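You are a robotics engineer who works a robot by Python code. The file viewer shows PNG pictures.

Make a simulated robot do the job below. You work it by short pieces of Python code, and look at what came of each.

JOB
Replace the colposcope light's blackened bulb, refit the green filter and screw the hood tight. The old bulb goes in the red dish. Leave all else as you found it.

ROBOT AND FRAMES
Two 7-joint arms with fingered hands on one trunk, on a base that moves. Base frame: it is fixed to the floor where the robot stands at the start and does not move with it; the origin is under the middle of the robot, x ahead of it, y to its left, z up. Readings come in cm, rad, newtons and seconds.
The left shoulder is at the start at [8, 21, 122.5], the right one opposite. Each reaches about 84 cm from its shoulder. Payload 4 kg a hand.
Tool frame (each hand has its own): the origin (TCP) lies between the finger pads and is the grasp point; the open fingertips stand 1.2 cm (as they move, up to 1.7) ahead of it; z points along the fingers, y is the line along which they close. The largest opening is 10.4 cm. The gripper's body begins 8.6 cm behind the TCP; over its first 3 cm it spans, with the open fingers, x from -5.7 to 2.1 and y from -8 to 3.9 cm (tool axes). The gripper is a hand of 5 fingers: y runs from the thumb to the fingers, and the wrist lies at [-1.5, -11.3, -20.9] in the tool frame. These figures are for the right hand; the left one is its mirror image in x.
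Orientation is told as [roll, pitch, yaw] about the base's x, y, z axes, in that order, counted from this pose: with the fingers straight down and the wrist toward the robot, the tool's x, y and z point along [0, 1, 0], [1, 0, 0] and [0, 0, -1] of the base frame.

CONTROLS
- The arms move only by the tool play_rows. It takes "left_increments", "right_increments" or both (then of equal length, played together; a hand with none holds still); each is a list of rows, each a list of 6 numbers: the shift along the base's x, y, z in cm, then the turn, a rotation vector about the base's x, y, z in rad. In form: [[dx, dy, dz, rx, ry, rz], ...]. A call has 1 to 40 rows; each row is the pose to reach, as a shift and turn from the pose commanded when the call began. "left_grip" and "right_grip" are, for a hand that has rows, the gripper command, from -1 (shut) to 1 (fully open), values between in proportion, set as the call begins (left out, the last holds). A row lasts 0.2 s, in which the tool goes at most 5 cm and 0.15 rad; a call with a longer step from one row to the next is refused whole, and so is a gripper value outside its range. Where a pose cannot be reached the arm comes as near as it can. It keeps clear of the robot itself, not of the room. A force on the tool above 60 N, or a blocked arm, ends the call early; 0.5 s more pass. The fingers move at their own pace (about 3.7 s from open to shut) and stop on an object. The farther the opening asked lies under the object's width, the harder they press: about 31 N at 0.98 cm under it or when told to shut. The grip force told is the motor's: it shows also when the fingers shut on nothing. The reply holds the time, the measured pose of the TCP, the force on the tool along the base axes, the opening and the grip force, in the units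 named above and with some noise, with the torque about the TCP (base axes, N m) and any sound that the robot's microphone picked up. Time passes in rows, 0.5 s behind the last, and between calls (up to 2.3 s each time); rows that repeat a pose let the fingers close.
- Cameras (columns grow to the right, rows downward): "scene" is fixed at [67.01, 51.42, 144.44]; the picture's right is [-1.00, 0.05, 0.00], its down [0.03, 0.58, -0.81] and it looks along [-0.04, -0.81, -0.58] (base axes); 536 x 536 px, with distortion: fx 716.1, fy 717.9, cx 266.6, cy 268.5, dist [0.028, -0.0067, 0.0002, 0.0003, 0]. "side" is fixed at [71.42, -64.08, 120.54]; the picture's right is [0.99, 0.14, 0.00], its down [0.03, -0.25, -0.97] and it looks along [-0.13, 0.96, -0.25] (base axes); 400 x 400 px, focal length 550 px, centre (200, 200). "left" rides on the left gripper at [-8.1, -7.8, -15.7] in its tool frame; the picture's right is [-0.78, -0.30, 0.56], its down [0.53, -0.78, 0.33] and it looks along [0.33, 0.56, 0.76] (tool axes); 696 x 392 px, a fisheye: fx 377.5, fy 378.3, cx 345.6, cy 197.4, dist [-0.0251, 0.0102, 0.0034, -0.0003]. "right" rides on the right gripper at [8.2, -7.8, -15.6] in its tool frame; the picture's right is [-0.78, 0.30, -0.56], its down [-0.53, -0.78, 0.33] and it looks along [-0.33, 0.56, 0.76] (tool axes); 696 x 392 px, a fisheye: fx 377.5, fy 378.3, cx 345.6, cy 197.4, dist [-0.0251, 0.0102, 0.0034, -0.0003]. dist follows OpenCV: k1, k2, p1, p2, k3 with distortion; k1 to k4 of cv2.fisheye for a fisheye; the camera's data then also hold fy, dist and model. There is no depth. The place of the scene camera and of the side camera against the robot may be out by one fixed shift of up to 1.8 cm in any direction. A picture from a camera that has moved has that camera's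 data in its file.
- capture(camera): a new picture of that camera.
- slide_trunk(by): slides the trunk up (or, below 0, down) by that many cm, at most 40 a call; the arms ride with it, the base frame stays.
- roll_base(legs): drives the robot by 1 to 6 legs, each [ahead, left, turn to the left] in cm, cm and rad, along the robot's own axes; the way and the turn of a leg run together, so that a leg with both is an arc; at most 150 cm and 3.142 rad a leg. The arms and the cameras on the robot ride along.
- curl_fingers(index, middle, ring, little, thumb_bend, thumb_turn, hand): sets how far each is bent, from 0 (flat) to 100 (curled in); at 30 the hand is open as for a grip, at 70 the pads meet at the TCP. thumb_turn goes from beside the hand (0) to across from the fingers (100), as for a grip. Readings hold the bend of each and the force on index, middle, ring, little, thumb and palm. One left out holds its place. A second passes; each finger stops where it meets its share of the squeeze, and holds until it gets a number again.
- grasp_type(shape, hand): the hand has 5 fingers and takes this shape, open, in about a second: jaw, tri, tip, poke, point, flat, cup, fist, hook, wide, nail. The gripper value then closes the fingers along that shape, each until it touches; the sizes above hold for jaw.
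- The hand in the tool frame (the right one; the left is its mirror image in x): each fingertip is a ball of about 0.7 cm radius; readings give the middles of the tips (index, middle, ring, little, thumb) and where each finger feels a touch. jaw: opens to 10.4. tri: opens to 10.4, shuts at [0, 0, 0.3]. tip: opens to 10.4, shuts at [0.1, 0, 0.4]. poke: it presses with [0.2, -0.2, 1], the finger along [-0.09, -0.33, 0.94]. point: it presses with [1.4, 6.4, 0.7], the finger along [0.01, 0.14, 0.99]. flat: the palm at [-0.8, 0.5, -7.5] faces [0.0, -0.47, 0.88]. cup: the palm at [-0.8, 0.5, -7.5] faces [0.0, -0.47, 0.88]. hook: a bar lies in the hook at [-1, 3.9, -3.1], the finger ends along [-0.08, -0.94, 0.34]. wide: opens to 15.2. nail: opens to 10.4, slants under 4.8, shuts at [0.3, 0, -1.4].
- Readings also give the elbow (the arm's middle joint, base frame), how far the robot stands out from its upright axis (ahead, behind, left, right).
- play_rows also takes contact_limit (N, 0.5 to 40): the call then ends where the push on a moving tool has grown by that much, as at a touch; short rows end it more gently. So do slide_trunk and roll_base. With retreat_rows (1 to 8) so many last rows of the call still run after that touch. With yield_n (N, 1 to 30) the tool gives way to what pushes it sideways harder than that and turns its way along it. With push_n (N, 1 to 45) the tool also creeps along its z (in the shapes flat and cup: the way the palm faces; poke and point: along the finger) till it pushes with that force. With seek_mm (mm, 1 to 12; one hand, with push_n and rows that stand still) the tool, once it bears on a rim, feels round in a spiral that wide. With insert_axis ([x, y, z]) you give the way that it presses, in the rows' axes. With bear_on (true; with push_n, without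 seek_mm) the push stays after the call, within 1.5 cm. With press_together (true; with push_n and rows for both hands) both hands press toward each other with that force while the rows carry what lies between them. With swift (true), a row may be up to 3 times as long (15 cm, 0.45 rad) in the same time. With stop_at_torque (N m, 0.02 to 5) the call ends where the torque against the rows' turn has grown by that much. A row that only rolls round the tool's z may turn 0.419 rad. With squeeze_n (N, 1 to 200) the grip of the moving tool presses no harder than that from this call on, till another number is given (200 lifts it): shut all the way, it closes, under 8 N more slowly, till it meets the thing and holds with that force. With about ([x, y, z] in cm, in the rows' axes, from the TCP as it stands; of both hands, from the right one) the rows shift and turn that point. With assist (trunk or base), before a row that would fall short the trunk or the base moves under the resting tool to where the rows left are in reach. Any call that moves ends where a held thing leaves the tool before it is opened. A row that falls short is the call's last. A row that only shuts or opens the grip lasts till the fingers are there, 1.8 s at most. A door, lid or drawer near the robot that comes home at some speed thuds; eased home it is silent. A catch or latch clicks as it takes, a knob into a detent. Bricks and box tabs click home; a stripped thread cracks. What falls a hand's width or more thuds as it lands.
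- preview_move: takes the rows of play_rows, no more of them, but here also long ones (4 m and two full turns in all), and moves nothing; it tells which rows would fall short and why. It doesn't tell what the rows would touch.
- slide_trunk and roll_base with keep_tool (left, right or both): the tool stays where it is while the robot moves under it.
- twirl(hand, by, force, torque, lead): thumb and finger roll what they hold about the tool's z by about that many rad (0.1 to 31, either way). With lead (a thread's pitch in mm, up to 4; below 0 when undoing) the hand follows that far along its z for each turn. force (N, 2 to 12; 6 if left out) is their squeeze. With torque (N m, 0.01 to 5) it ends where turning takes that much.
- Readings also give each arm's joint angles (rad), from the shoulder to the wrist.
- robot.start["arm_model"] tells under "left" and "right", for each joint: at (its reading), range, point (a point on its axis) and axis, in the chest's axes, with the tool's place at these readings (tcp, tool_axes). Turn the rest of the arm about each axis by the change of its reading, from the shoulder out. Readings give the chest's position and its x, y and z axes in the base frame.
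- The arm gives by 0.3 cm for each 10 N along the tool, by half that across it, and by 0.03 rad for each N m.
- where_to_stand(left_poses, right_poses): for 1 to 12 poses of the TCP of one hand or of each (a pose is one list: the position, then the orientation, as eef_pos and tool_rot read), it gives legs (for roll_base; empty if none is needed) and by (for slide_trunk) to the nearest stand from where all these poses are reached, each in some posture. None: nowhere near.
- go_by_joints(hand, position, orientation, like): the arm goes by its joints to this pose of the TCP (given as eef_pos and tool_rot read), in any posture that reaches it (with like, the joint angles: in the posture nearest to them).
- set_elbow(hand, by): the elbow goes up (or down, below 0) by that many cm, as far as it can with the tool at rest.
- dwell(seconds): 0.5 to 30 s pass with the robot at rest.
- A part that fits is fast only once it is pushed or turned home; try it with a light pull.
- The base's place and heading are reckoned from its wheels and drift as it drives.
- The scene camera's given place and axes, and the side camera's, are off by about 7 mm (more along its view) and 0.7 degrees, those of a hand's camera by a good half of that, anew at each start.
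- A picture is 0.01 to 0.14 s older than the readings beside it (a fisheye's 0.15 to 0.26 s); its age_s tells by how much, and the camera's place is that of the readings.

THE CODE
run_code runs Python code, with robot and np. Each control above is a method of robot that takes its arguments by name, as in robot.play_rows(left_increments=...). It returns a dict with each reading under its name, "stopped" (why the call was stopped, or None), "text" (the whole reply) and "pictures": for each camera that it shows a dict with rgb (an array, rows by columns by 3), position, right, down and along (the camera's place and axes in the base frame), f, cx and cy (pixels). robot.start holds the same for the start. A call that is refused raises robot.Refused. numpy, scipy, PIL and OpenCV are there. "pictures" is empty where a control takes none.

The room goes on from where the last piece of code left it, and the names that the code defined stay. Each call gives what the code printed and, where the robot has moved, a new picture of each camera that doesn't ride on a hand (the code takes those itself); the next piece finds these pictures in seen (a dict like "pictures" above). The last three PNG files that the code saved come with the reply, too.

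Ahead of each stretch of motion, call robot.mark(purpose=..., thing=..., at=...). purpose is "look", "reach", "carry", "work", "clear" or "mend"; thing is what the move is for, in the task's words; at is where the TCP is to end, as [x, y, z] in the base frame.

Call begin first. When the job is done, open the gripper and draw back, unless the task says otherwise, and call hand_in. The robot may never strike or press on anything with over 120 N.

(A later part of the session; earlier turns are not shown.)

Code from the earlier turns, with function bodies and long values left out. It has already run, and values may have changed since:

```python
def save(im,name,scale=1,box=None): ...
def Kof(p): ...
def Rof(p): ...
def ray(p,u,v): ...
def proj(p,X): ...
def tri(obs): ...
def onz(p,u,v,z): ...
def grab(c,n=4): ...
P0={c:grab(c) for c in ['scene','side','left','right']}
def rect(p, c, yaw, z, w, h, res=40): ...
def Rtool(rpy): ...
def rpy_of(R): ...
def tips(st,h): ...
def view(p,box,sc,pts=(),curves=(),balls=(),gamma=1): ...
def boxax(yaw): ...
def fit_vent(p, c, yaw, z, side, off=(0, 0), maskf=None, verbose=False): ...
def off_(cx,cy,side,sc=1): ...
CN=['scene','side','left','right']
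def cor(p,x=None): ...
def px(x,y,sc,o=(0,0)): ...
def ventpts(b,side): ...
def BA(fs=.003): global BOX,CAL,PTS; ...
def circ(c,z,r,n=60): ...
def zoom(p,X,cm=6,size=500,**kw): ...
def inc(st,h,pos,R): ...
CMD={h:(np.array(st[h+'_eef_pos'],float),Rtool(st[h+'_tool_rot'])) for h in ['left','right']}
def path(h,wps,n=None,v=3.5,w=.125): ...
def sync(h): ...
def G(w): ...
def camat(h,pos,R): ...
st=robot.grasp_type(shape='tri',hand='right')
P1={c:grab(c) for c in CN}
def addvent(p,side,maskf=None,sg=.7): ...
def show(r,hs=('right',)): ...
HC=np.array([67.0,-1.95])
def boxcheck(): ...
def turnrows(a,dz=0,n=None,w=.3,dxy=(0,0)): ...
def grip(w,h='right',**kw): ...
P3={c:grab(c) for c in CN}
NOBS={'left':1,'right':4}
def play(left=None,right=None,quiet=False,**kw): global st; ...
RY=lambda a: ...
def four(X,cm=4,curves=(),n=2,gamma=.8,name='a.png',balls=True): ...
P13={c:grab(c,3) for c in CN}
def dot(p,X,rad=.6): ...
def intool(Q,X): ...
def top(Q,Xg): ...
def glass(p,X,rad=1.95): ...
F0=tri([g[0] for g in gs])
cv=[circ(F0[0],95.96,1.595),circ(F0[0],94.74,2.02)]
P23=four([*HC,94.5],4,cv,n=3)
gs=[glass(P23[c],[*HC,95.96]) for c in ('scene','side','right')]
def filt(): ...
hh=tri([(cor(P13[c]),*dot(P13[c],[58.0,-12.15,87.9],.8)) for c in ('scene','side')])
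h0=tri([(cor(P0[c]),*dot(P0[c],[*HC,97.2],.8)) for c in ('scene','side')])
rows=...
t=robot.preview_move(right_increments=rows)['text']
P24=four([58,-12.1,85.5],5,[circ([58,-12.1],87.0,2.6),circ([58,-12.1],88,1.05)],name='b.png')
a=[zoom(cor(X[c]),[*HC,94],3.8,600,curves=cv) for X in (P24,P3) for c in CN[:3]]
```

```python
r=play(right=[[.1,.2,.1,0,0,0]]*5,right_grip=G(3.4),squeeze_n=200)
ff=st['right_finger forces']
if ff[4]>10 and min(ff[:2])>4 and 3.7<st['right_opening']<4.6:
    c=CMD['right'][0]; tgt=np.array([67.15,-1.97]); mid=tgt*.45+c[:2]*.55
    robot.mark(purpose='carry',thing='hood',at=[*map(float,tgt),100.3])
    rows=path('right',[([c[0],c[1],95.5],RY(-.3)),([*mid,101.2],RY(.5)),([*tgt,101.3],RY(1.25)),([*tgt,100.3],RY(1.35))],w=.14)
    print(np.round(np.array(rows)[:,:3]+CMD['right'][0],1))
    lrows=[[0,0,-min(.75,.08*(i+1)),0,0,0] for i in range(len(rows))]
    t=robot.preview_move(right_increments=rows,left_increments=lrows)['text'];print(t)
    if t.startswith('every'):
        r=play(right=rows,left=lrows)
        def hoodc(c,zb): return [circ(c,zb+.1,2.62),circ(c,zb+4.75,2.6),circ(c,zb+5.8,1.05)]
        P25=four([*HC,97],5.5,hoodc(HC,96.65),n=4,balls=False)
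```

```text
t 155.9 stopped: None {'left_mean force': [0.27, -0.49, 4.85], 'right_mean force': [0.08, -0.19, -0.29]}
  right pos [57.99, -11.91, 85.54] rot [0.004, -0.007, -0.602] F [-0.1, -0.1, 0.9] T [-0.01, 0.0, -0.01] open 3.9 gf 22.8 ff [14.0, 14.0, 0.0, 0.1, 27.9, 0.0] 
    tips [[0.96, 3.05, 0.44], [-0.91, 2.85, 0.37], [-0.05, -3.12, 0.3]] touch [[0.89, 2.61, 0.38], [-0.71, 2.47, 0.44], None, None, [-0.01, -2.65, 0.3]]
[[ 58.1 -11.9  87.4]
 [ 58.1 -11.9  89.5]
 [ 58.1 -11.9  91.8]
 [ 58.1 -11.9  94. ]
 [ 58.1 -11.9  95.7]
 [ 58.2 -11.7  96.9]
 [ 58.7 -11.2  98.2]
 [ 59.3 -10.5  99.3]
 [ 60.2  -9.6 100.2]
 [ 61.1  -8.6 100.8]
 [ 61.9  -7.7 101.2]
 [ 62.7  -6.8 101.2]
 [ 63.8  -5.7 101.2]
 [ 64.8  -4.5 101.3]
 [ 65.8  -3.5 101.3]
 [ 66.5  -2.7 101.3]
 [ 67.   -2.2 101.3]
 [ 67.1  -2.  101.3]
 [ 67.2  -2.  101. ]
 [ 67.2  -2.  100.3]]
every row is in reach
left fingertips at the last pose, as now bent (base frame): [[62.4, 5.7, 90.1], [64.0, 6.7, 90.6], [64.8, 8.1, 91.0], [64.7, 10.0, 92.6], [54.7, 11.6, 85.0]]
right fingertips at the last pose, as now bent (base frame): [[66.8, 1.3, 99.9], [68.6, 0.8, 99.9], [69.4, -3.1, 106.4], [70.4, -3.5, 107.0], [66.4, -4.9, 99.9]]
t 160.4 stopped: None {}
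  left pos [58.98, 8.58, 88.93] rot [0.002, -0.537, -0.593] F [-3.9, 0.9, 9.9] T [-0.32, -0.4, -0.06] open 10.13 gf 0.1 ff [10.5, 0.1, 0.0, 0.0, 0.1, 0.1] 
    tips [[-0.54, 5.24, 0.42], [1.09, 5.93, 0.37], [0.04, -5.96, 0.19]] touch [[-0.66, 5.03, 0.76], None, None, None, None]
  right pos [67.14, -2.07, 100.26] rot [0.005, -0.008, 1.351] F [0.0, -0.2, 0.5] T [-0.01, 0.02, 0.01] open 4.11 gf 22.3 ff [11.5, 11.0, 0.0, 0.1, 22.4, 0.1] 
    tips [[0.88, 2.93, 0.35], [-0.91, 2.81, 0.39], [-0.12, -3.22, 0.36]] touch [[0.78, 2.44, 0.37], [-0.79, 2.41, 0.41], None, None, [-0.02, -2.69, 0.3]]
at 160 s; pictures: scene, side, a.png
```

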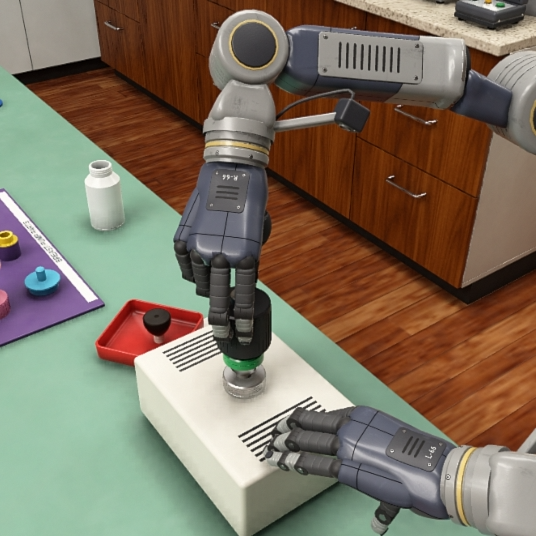

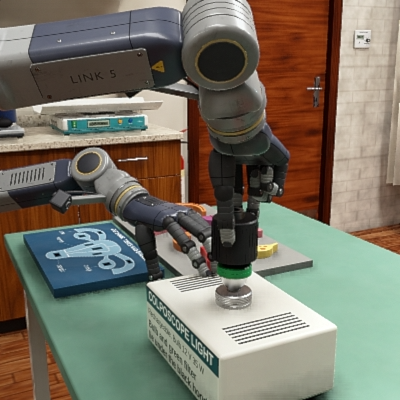

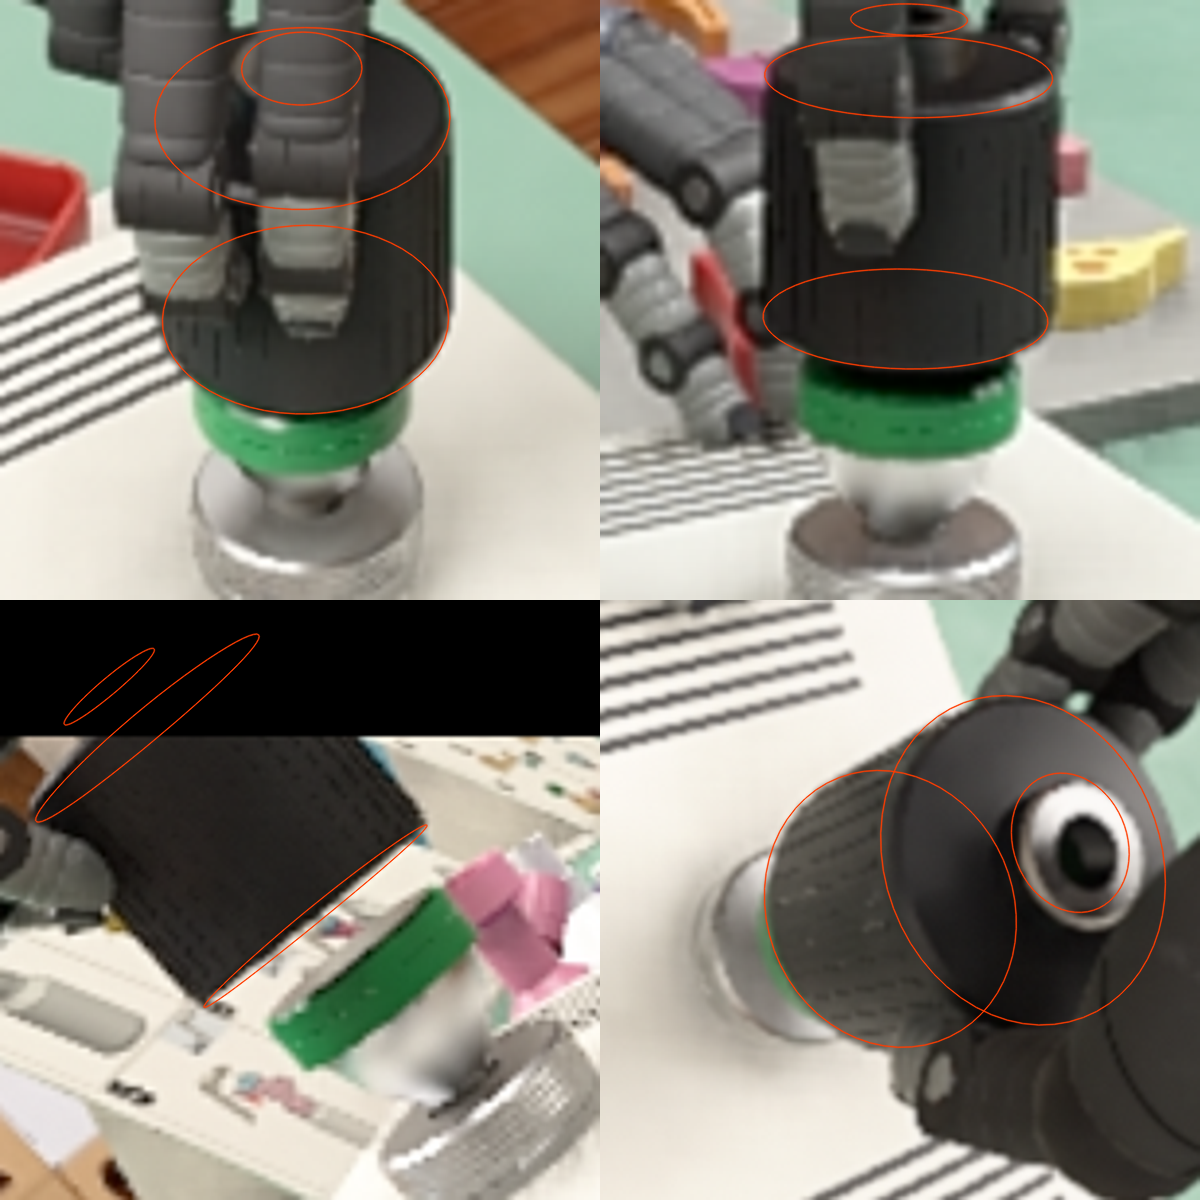

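```python
FC=[67.09,-1.97]
ref=[circ(FC,95.95,1.8),circ(FC,94.74,2.02),circ(HC,92.5,2.1)]
def hoodc(c,zb): return [circ(c,zb,2.5),circ(c,zb+.3,2.67),circ(c,zb+4.55,2.67),circ(c,zb+5.85,.5)]
a=[zoom(cor(P25[c]),[*HC,98.3],5,600,curves=hoodc(HC,96.8)+ref,gamma=.5) for c in CN[:3]]
b=[zoom(cor(X),[*HC,92.9],5,600,curves=hoodc(HC,91.4),gamma=.5) for X in (P0['scene'],P0['side'],P1['left'])]
save(np.vstack([np.hstack(a),np.hstack(b)]),'a.png')
```

```text
at 160 s; pictures: a.png
```

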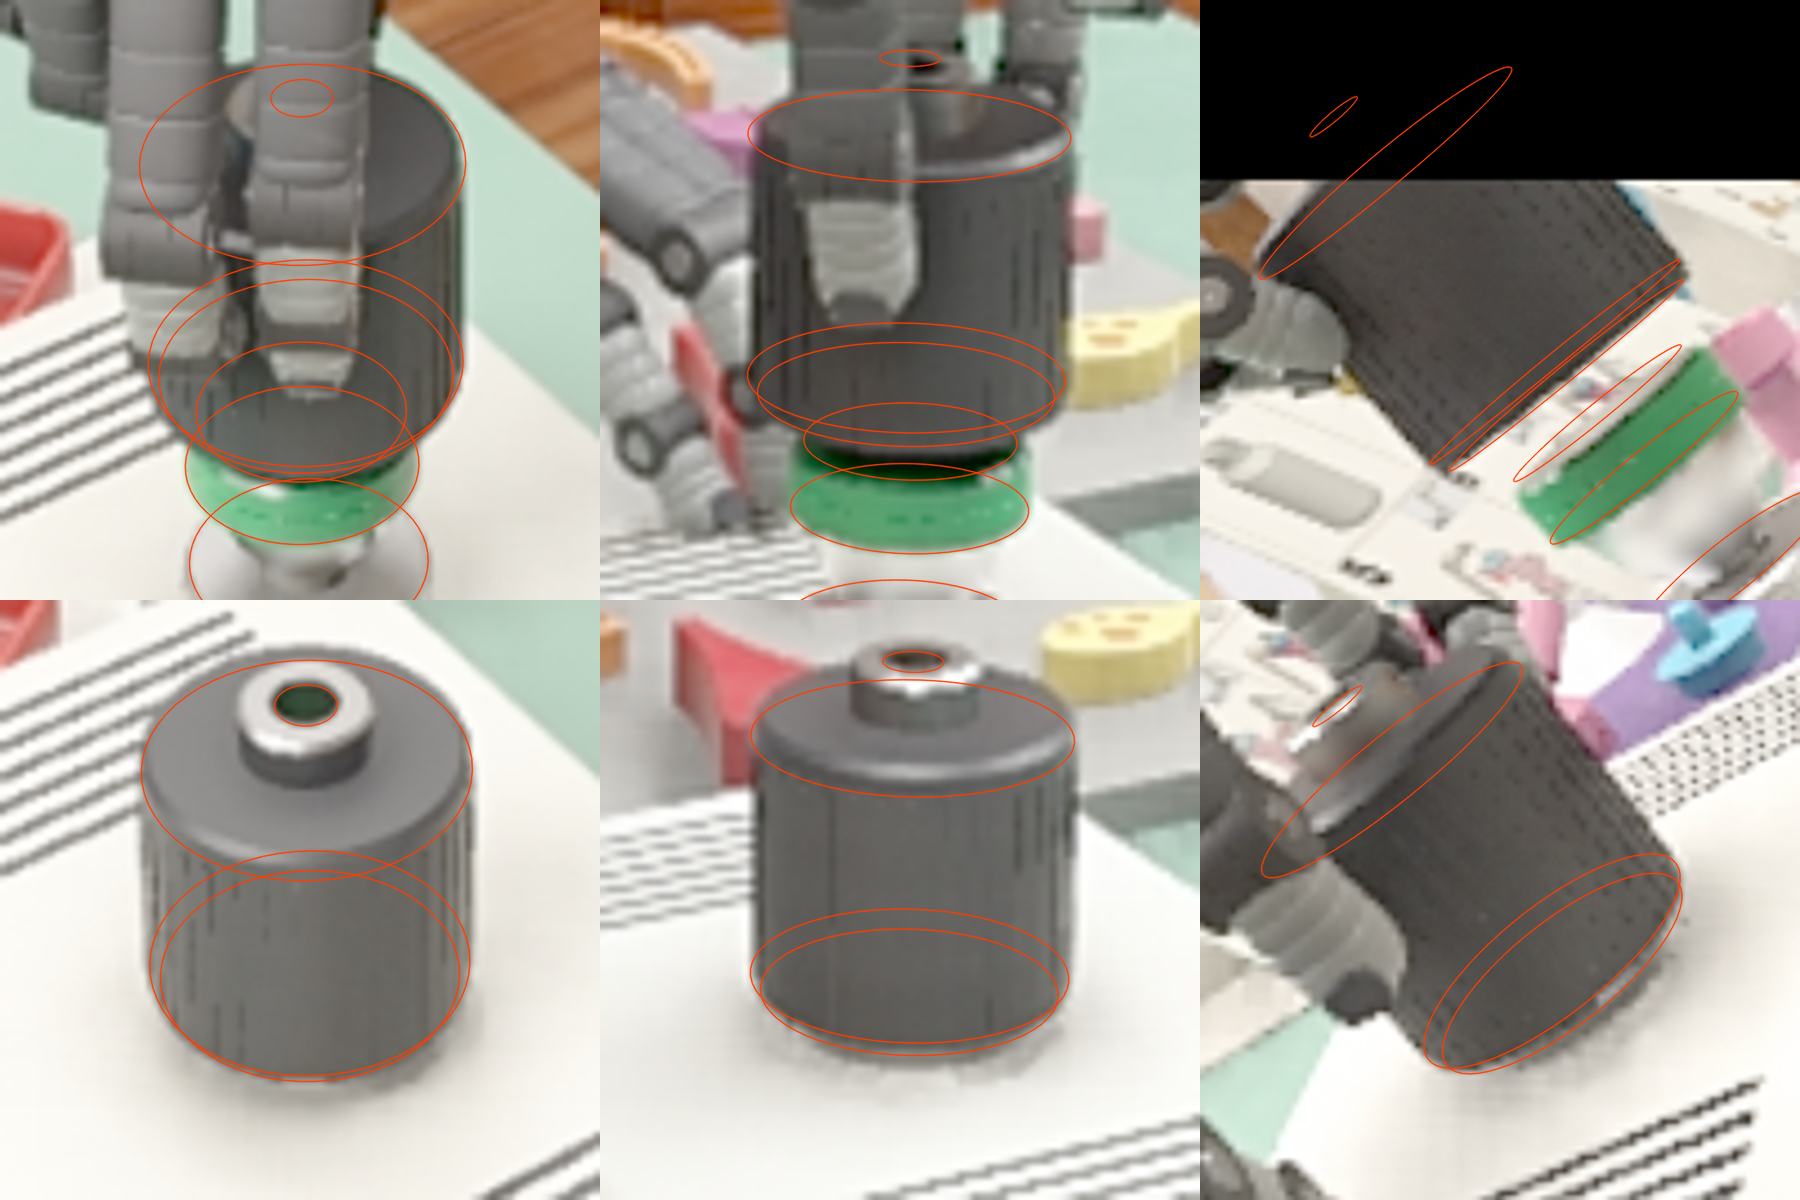

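```python
robot.mark(purpose='work',thing='hood (set on its thread)',at=[67.15,-2.0,95.65])
rows=[[0,0,-z,0,0,0] for z in (.3,.55,.8,1.05,1.4,1.85,2.3,2.75,3.2,3.6,3.9,4.1,4.3,4.45,4.58,4.68)]
r=play(right=rows,contact_limit=6); print(r['left_wrist_force'])
P26=four([*HC,94],5,hoodc(HC,92.0),n=3,balls=False,gamma=.6)
```

```text
t 163.9 stopped: None {}
  right pos [67.11, -1.91, 95.7] rot [0.004, -0.007, 1.346] F [0.5, -2.3, -0.9] T [0.02, -0.07, 0.02] open 4.1 gf 22.9 ff [11.8, 10.1, 0.1, 0.0, 22.8, 0.0] 
    tips [[0.88, 2.93, 0.35], [-0.91, 2.81, 0.39], [-0.17, -3.15, 0.31]] touch [[0.66, 2.56, 0.43], [-0.68, 2.43, 0.39], None, None, [-0.12, -2.77, 0.29]]
[-3.0, 2.0, 10.9]
at 164 s; pictures: scene, side, a.png
```

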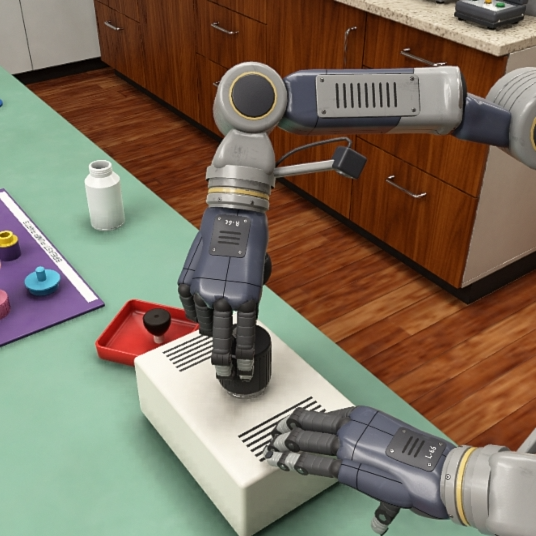

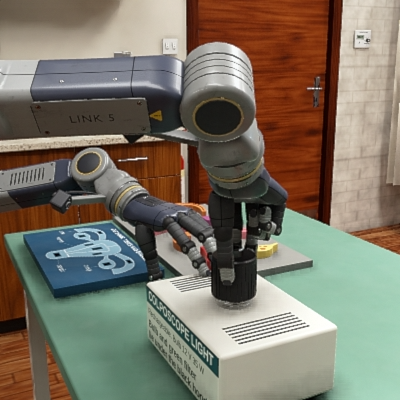

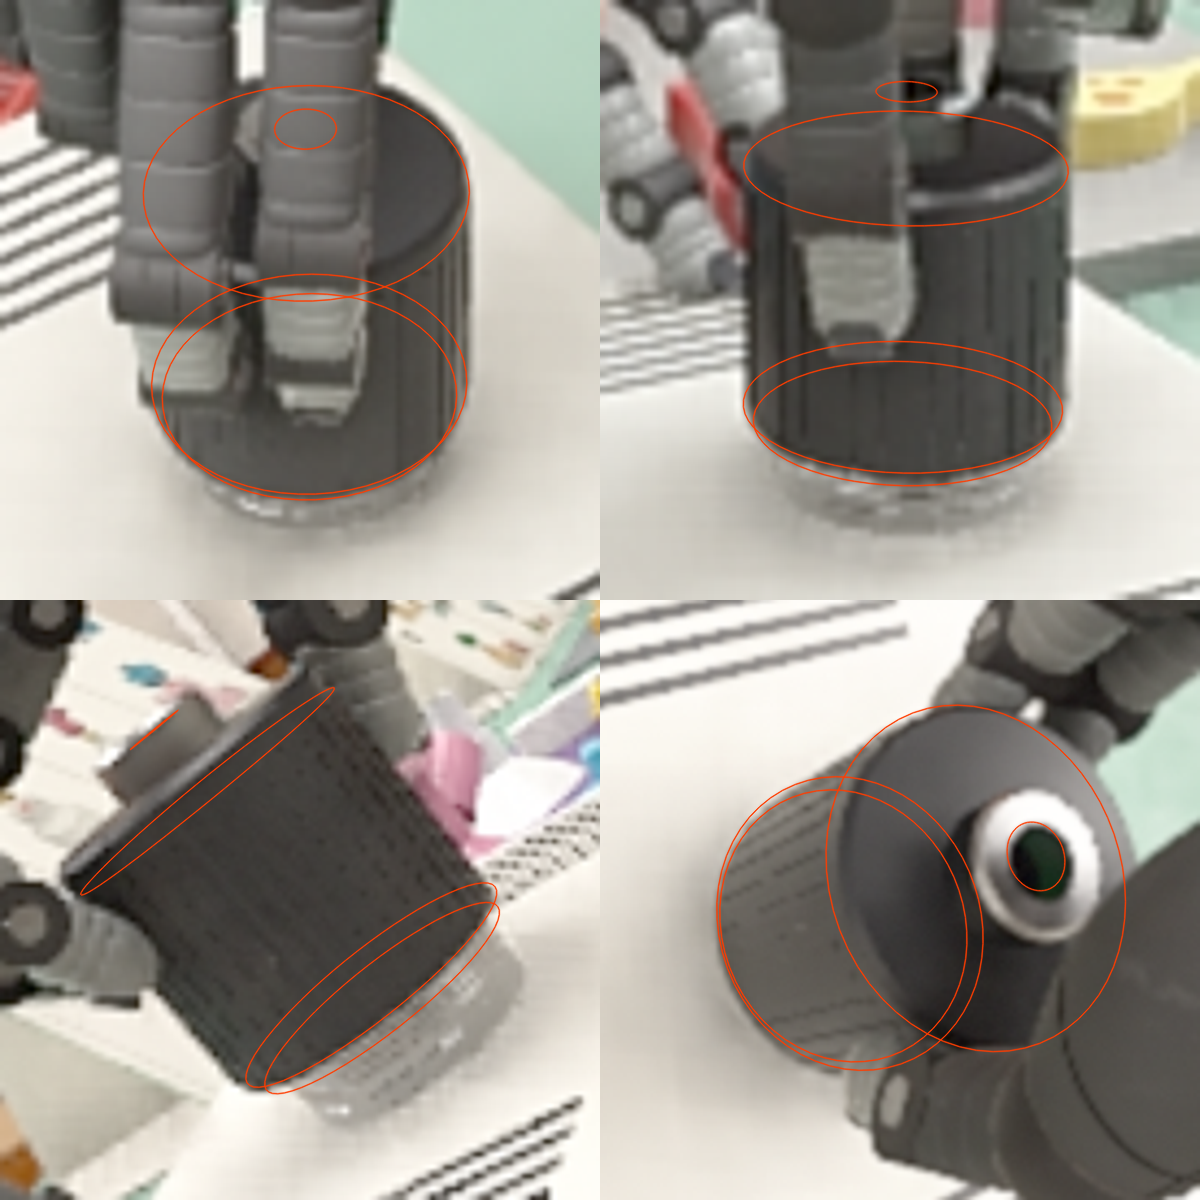

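```python
robot.mark(purpose='work',thing='hood (screw on)',at=[67.1,-2.0,95.5])
rows=[[0,-.04,-.12,0,0,0]]+[[x[0],x[1]-.04,x[2]-.15,0,0,x[5]] for x in turnrows(-2.25,-.08,w=.24,dxy=(-.03,0))]
r=play(right=rows,stop_at_torque=.35); print(r['left_wrist_force'])
def hoodz(p):
    # height of the hood's lower edge, from the side camera
    q=cor(p); d=q['position'][:2]-HC; a0=np.arctan2(d[1],d[0]); out=[]
    from scipy.ndimage import map_coordinates
    for da in (-.9,-.6,-.3,0,.3,.6,.9):
        zs=np.arange(92.9,90.8,-.02); X=np.c_[np.full(len(zs),HC[0]+2.55*np.cos(a0+da)),np.full(len(zs),HC[1]+2.55*np.sin(a0+da)),zs]
        uv=proj(q,X); g=map_coordinates(p['rgb'].mean(2),[uv[:,1],uv[:,0]],order=1); out.append(zs[np.argmax(g>70)])
    return np.round(out,2)
P27=four([*HC,94],5,hoodc(HC,92.0),n=3,balls=False,gamma=.6)
print(hoodz(P0['side']),hoodz(P26['side']),hoodz(P27['side']),sep='\n')
```

```text
t 167.1 stopped: None {}
  right pos [67.02, -2.07, 95.52] rot [0.007, -0.018, -0.901] F [-0.1, -3.6, 2.3] T [-0.02, -0.01, 0.0] open 4.13 gf 22.5 ff [12.2, 13.1, 0.0, 0.0, 21.4, 0.1] 
    tips [[0.81, 3.01, 0.41], [-0.88, 2.95, 0.39], [-0.12, -3.15, 0.28]] touch [[0.72, 2.57, 0.44], [-0.8, 2.49, 0.38], None, None, [-0.06, -2.71, 0.33]]
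[-2.2, 0.9, 9.3]
[91.5  91.36 91.26 91.3  91.28 91.32 91.5 ]
[92.1  92.16 92.18 92.   91.98 92.12 92.12]
[92.06 92.06 92.06 92.   92.02 92.   92.04]
at 167 s; pictures: scene, side, a.png
```

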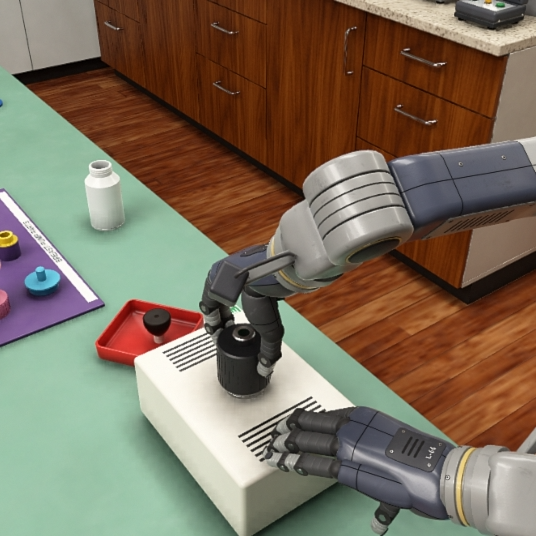

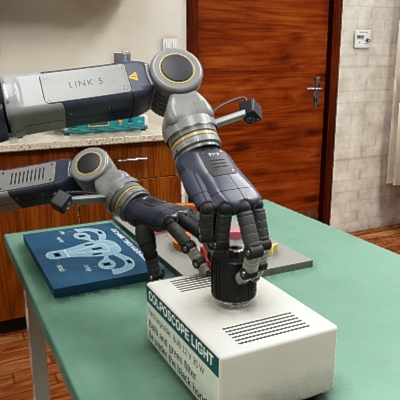

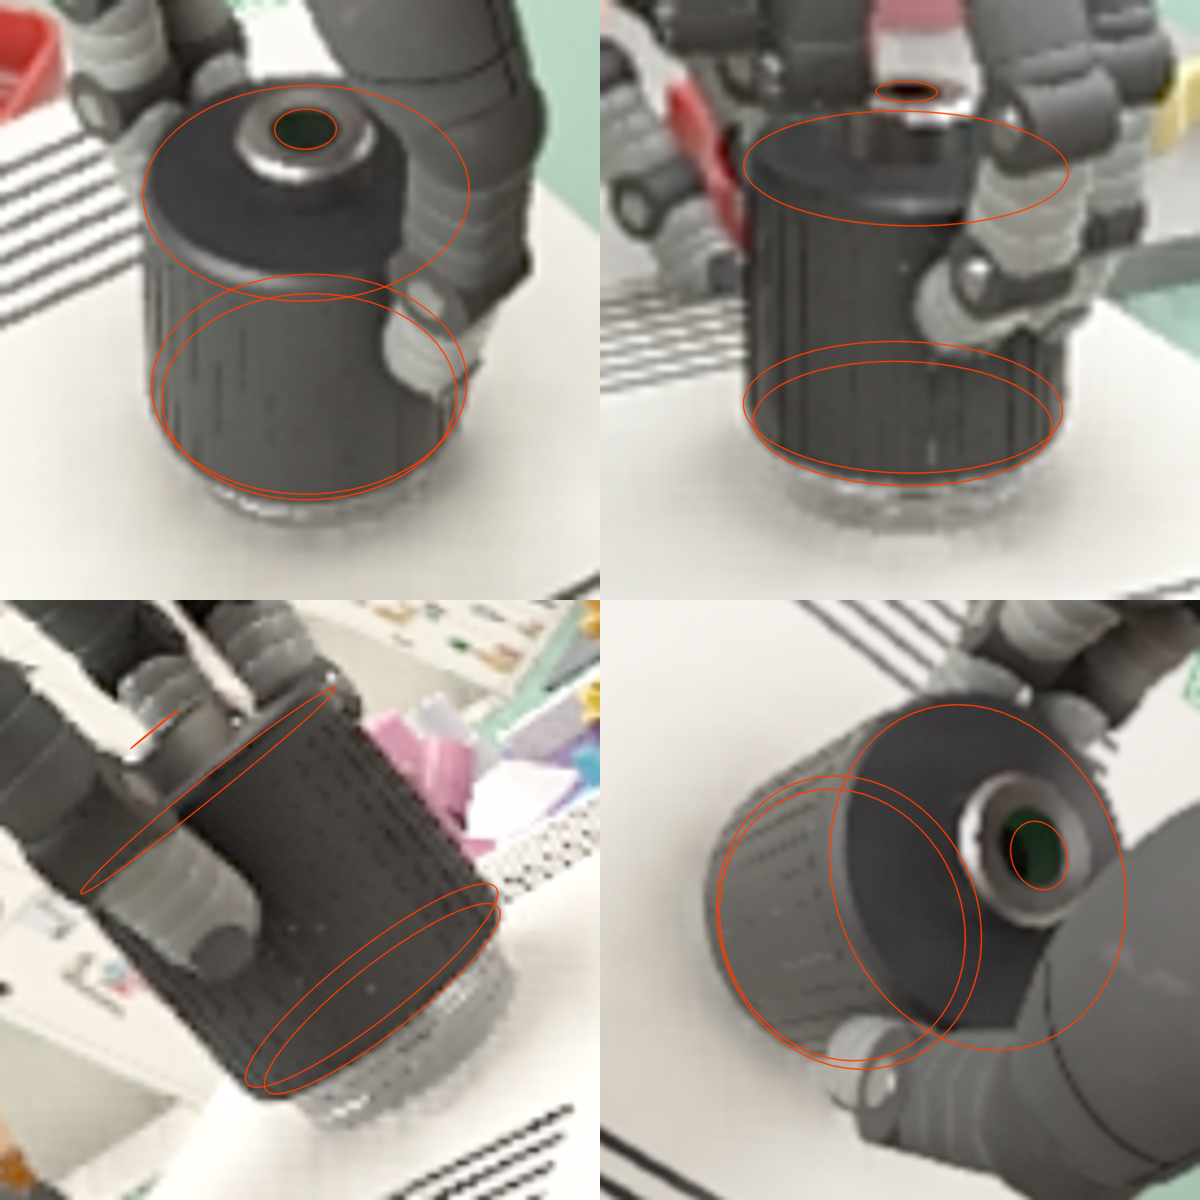

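```python
def stroke(w=.3,lim=.35,up=.06,dn=-.12):
    grip(6.6,quiet=True)
    r=play(right=turnrows(2.25,up,w=.38,dxy=(.06,0)),quiet=True)
    if r['stopped']: show(r); return r
    grip(3.4,quiet=True)
    r=play(right=turnrows(-2.25,dn,w=w,dxy=(-.06,0)),stop_at_torque=lim)
    print('   left',r['left_wrist_force'],'edge',hoodz(grab('side',3)))
    return r
ns=1
for k in range(3):
    r=stroke(); ns+=1
    if r['stopped'] or abs(r['right_ft_torque'][2])>.15: break
p,q=boxcheck()
P28=four([*HC,94],5,hoodc(HC,91.4),n=3,balls=False,gamma=.6)
```

```text
t 175.4 stopped: None {}
  right pos [67.08, -2.31, 95.35] rot [0.001, -0.012, -0.909] F [-1.6, -6.4, 0.8] T [-0.05, 0.03, 0.02] open 4.03 gf 20.9 ff [11.8, 11.8, 0.0, 0.0, 19.2, 0.1] 
    tips [[0.81, 2.75, 0.39], [-1.01, 2.84, 0.36], [-0.13, -3.25, 0.24]] touch [[0.83, 2.41, 0.41], [-0.91, 2.37, 0.31], None, None, [0.02, -2.81, 0.33]]
   left [-2.0, 1.0, 10.1] edge [91.98 92.   92.   91.78 91.96 91.84 91.98]
t 185.1 stopped: None {}
  right pos [67.06, -2.12, 95.33] rot [0.007, -0.008, -0.901] F [-1.6, -4.9, 0.5] T [-0.03, -0.01, 0.06] open 4.12 gf 23.3 ff [12.5, 13.2, 0.0, 0.0, 22.1, 0.1] 
    tips [[0.83, 2.9, 0.42], [-0.84, 2.9, 0.44], [0.09, -3.14, 0.25]] touch [[0.74, 2.47, 0.39], [-0.81, 2.57, 0.45], None, None, [-0.02, -2.76, 0.27]]
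   left [-2.2, 1.4, 9.9] edge [91.94 91.9  91.98 91.74 91.86 91.82 91.88]
t 194.5 stopped: None {}
  right pos [67.2, -2.15, 95.31] rot [0.005, -0.008, -0.903] F [0.0, -5.2, -0.7] T [-0.01, 0.01, 0.03] open 4.14 gf 22.4 ff [11.9, 12.2, 0.1, 0.1, 19.0, 0.0] 
    tips [[0.9, 2.88, 0.41], [-0.94, 2.94, 0.48], [-0.04, -3.21, 0.39]] touch [[0.85, 2.51, 0.41], [-0.7, 2.49, 0.46], None, None, [-0.02, -2.73, 0.4]]
   left [-1.2, 1.5, 7.9] edge [91.86 91.76 91.76 91.72 91.82 91.78 91.82]
box vent shift in side cam px [-0.035 -0.006]
at 195 s; pictures: scene, side, a.png
```

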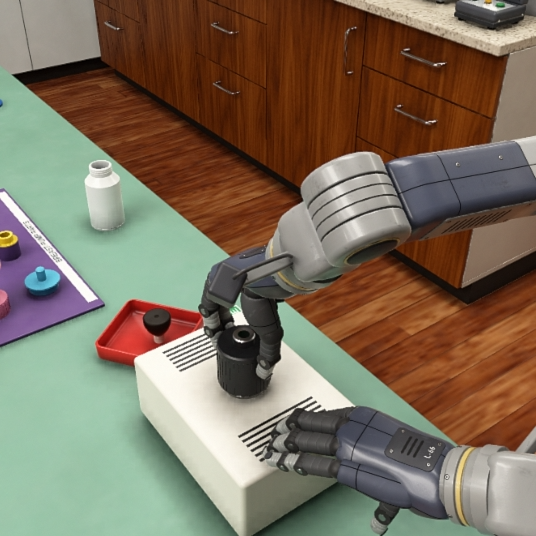

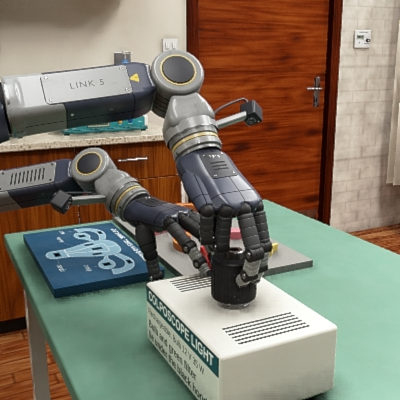

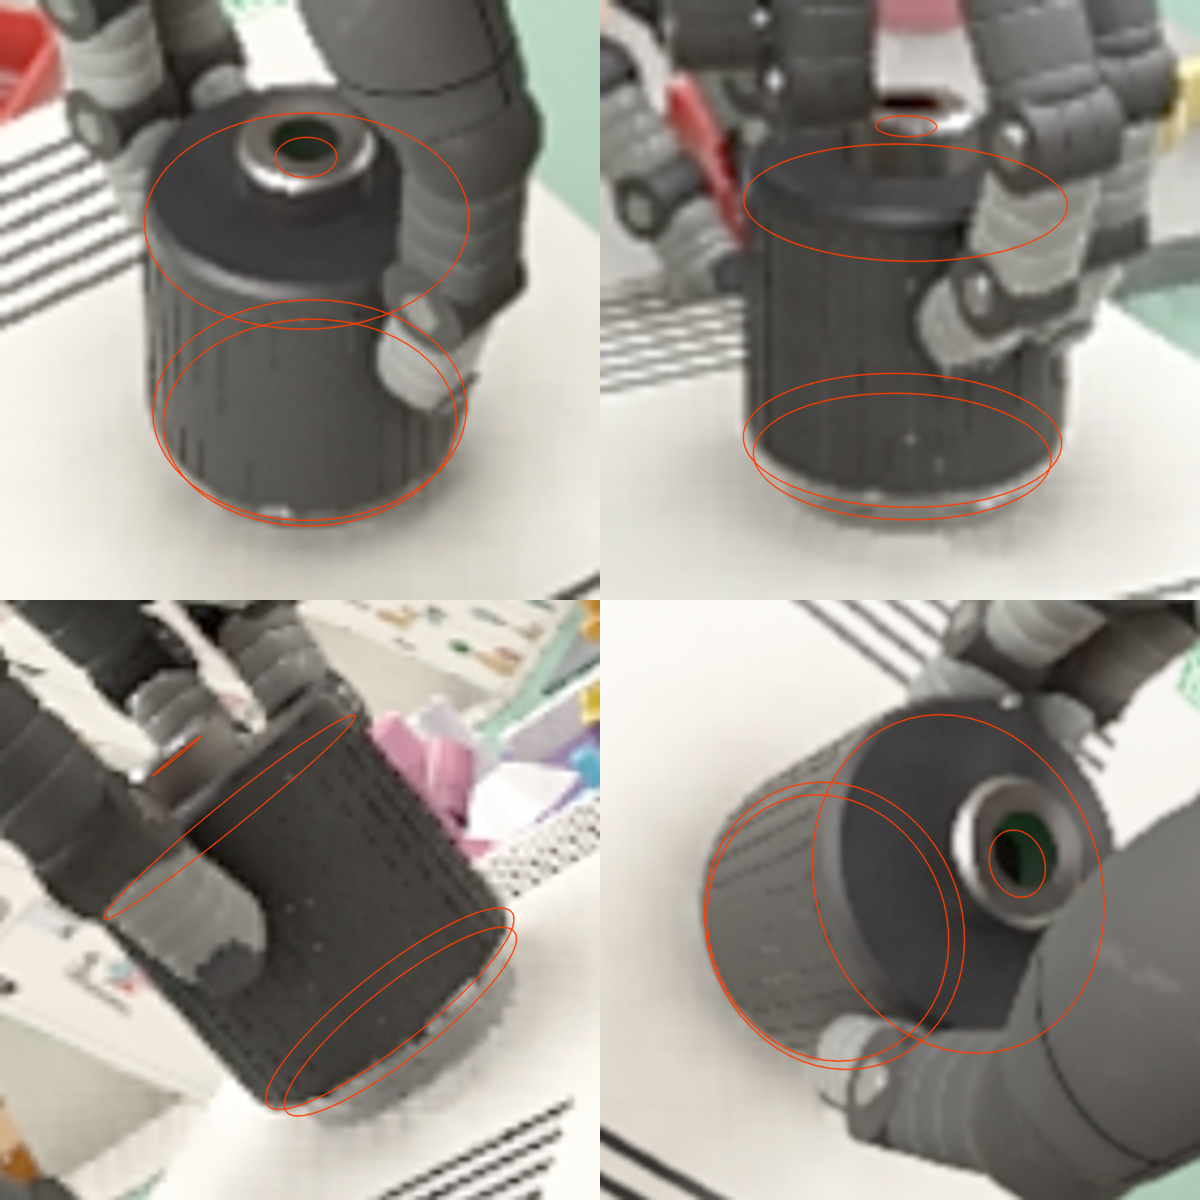

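```python
def stroke(w=.3,lim=.35,up=.05,dn=-.12,g=3.4,left=None):
    grip(6.6,quiet=True)
    rows=turnrows(2.25,up,w=.38,dxy=(.07,.06))
    r=play(right=rows,left=None if left is None else [list(np.array(left)*(i+1)/len(rows)) for i in range(len(rows))],quiet=left is None)
    if r['stopped']: show(r); return r
    grip(g,quiet=True)
    r=play(right=turnrows(-2.25,dn,w=w,dxy=(-.07,-.09)),stop_at_torque=lim)
    print('   left',r['left_wrist_force'],'edge',hoodz(grab('side',1)))
    return r
for k in range(4):
    r=stroke(left=[0,0,-.45,0,0,0] if k==2 else None); ns+=1
    if r['stopped'] or abs(r['right_ft_torque'][2])>.15: break
p,q=boxcheck()
P29=four([*HC,94],5,hoodc(HC,91.4),n=3,balls=False,gamma=.6); show(st,['left'])
```

```text
t 203.1 stopped: None {}
  right pos [67.03, -1.94, 95.22] rot [0.006, -0.01, -0.9] F [0.8, -2.3, 0.6] T [0.0, 0.0, 0.02] open 4.1 gf 22.1 ff [11.1, 11.7, 0.1, 0.0, 20.5, 0.0] 
    tips [[0.89, 2.97, 0.39], [-0.95, 2.89, 0.35], [-0.08, -3.07, 0.34]] touch [[0.67, 2.63, 0.4], [-0.88, 2.53, 0.37], None, None, [-0.03, -2.61, 0.32]]
   left [-1.2, 0.7, 10.2] edge [91.78 91.72 91.26 91.3  91.68 91.7  91.74]
t 210.7 stopped: None {}
  right pos [67.05, -2.03, 95.15] rot [0.005, -0.011, -0.9] F [1.5, -1.4, 1.0] T [-0.06, -0.06, 0.05] open 4.14 gf 22.7 ff [12.1, 12.1, 0.0, 0.1, 21.3, 0.1] 
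    tips [[0.9, 3.08, 0.37], [-1.02, 2.86, 0.34], [-0.05, -3.08, 0.28]] touch [[0.83, 2.59, 0.41], [-0.95, 2.48, 0.33], None, None, [0.1, -2.66, 0.27]]
   left [-1.2, 1.1, 9.2] edge [91.72 91.62 91.24 91.66 91.26 91.36 91.66]
t 214.4 stopped: None {}
  left pos [59.04, 8.77, 88.61] rot [-0.001, -0.542, -0.593] F [-2.3, 0.1, 11.2] T [-0.38, -0.45, -0.03] open 10.07 gf 0.0 ff [10.2, 0.9, 0.1, 0.1, 0.0, 0.0] 
    tips [[-0.62, 5.52, 0.37], [1.09, 5.93, 0.37], [0.04, -5.96, 0.19]] touch [[-0.61, 5.32, 0.73], [1.1, 5.59, 0.91], None, None, None]
  right pos [67.11, -1.85, 95.2] rot [0.001, -0.005, 1.356] F [-1.3, 0.2, -0.2] T [-0.02, -0.01, 0.03] open 6.71 gf 0.1 ff [0.1, 0.1, 0.1, 0.0, 0.0, 0.0] 
    tips [[0.88, 4.07, 0.46], [-0.85, 4.06, 0.41], [-0.02, -4.09, 0.35]] touch None
t 218.2 stopped: None {}
  right pos [67.16, -2.07, 94.93] rot [0.006, -0.01, -0.899] F [1.7, 1.3, -0.7] T [-0.01, 0.01, 0.04] open 4.16 gf 23.7 ff [11.5, 11.5, 0.1, 0.0, 22.0, 0.1] 
    tips [[0.89, 2.82, 0.4], [-0.98, 3.04, 0.46], [0.01, -3.16, 0.31]] touch [[0.77, 2.45, 0.46], [-0.9, 2.51, 0.35], None, None, [0.02, -2.69, 0.29]]
   left [-1.5, 0.3, 12.2] edge [91.64 91.38 91.24 91.62 91.24 91.26 91.62]
t 226.6 stopped: None {}
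  right pos [67.12, -2.17, 94.93] rot [0.003, -0.011, -0.901] F [2.0, -1.7, -0.1] T [-0.02, 0.03, 0.02] open 4.09 gf 22.7 ff [12.5, 11.8, 0.1, 0.1, 21.2, 0.0] 
    tips [[0.87, 2.81, 0.38], [-0.85, 2.95, 0.32], [0.04, -3.18, 0.33]] touch [[0.73, 2.49, 0.41], [-0.71, 2.51, 0.43], None, None, [-0.05, -2.81, 0.25]]
   left [-2.0, 0.1, 11.8] edge [91.5  91.32 91.24 91.46 91.24 91.26 91.52]
box vent shift in side cam px [-0.042 -0.005]
t 226.6 stopped: None {}
  left pos [59.08, 8.76, 88.74] rot [0.001, -0.543, -0.593] F [-2.0, 0.1, 11.8] T [-0.38, -0.47, -0.02] open 10.09 gf 0.0 ff [10.0, 1.5, 0.1, 0.0, 0.0, 0.0] 
    tips [[-0.64, 5.43, 0.38], [1.09, 5.93, 0.37], [0.04, -5.96, 0.19]] touch [[-0.59, 5.38, 0.66], [1.09, 5.57, 0.95], None, None, None]
at 227 s; pictures: scene, side, a.png
```

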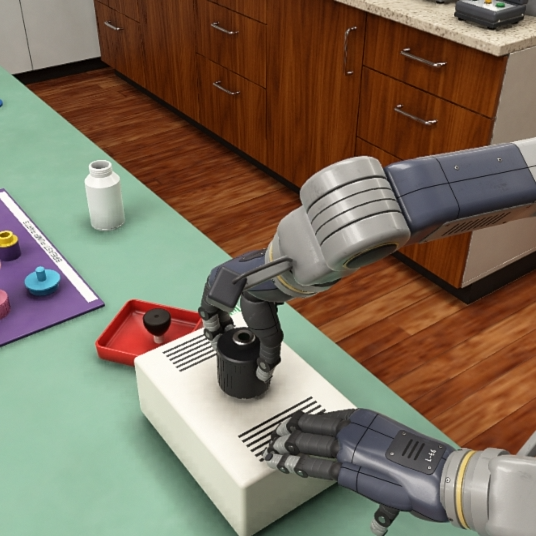

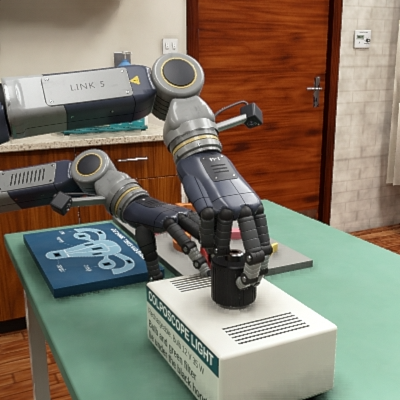

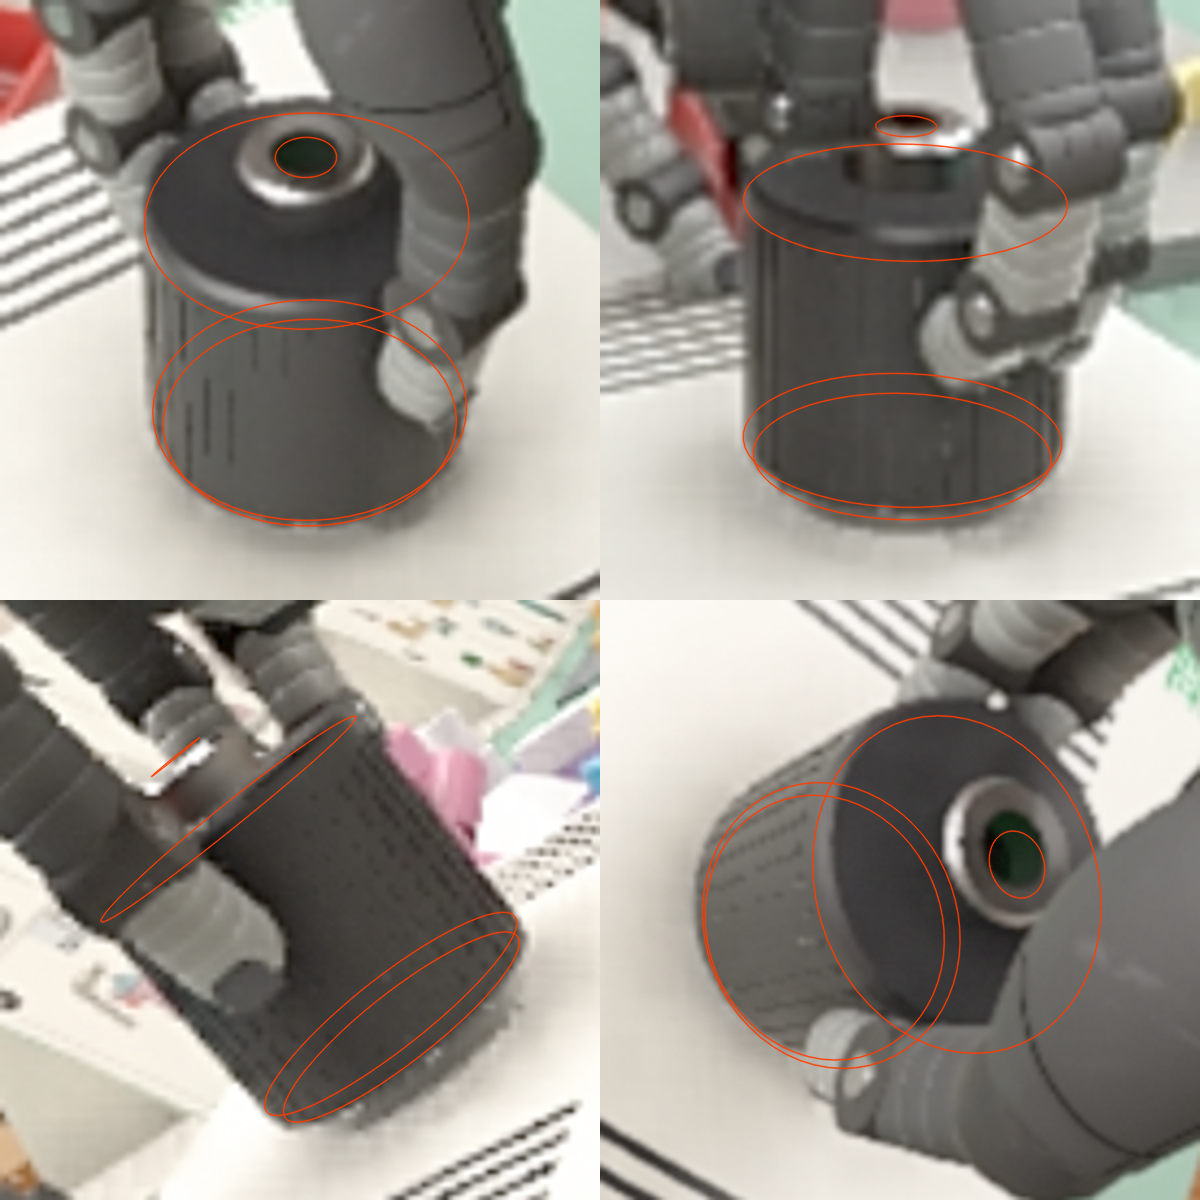

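```python
robot.mark(purpose='work',thing='hood (screw tight)',at=[67.1,-2.0,94.95])
grip(6.6,quiet=True)
r=play(right=turnrows(2.25,.08,w=.38,dxy=(.07,.05)),quiet=True)
grip(2.6)
n=26
r=play(right=[[-.05*k/n,-.06*k/n,-.08*k/n,0,0,-2.25*k/n] for k in range(1,n+1)],stop_at_torque=.55); show(r,['left'])
print([l for l in r['text'].split('\n') if not l.startswith(('left','right','chest','trunk','robot','stands'))])
p,q=boxcheck()
P30=four([*HC,94],5,hoodc(HC,91.4),n=3,balls=False,gamma=.6)
```

```text
t 233.2 stopped: None {'left_mean force': [-1.76, 0.6, 11.49], 'right_mean force': [0.16, -0.48, 0.1]}
  right pos [67.21, -2.15, 94.84] rot [0.006, -0.003, 1.351] F [0.1, -1.7, -0.2] T [-0.04, 0.01, 0.03] open 4.04 gf 30.9 ff [15.1, 13.1, 0.0, 0.0, 30.0, 0.1] 
    tips [[0.81, 2.99, 0.41], [-1.03, 2.78, 0.34], [-0.03, -3.07, 0.35]] touch [[0.79, 2.52, 0.42], [-0.81, 2.42, 0.35], None, None, [0.07, -2.74, 0.28]]
t 236.4 stopped: stopped in row 13 (right hand): the torque grew by the amount asked; the commanded pose is now the measured one {'stopped in row 13 (right hand)': 'the torque grew by the amount asked; the commanded pose is now the measured one'}
  right pos [67.14, -1.85, 94.78] rot [0.007, -0.012, 0.34] F [0.6, -1.7, 0.9] T [0.01, -0.01, 0.69] open 3.7 gf 30.8 ff [16.8, 14.6, 0.1, 0.0, 33.2, 0.1] 
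    tips [[0.95, 2.79, 0.35], [-0.79, 2.98, 0.42], [-0.68, -3.09, 0.22]] touch [[0.88, 2.36, 0.39], [-0.8, 2.54, 0.4], None, None, [-0.6, -2.69, 0.17]]
t 236.4 stopped: stopped in row 13 (right hand): the torque grew by the amount asked; the commanded pose is now the measured one {'stopped in row 13 (right hand)': 'the torque grew by the amount asked; the commanded pose is now the measured one'}
  left pos [59.36, 8.59, 88.92] rot [0.001, -0.554, -0.589] F [-0.1, -0.9, 5.0] T [-0.14, -0.16, -0.04] open 10.1 gf 0.1 ff [5.0, 0.0, 0.1, 0.0, 0.0, 0.0] 
    tips [[-0.6, 5.06, 0.45], [1.02, 5.83, 0.49], [0.04, -5.96, 0.19]] touch [[-0.52, 4.92, 0.91], None, None, None, None]
['time: 236.4', 'stopped in row 13 (right hand): the torque grew by the amount asked; the commanded pose is now the measured one']
box vent shift in side cam px [-0.025 -0.007]
at 236 s; pictures: scene, side, a.png
```

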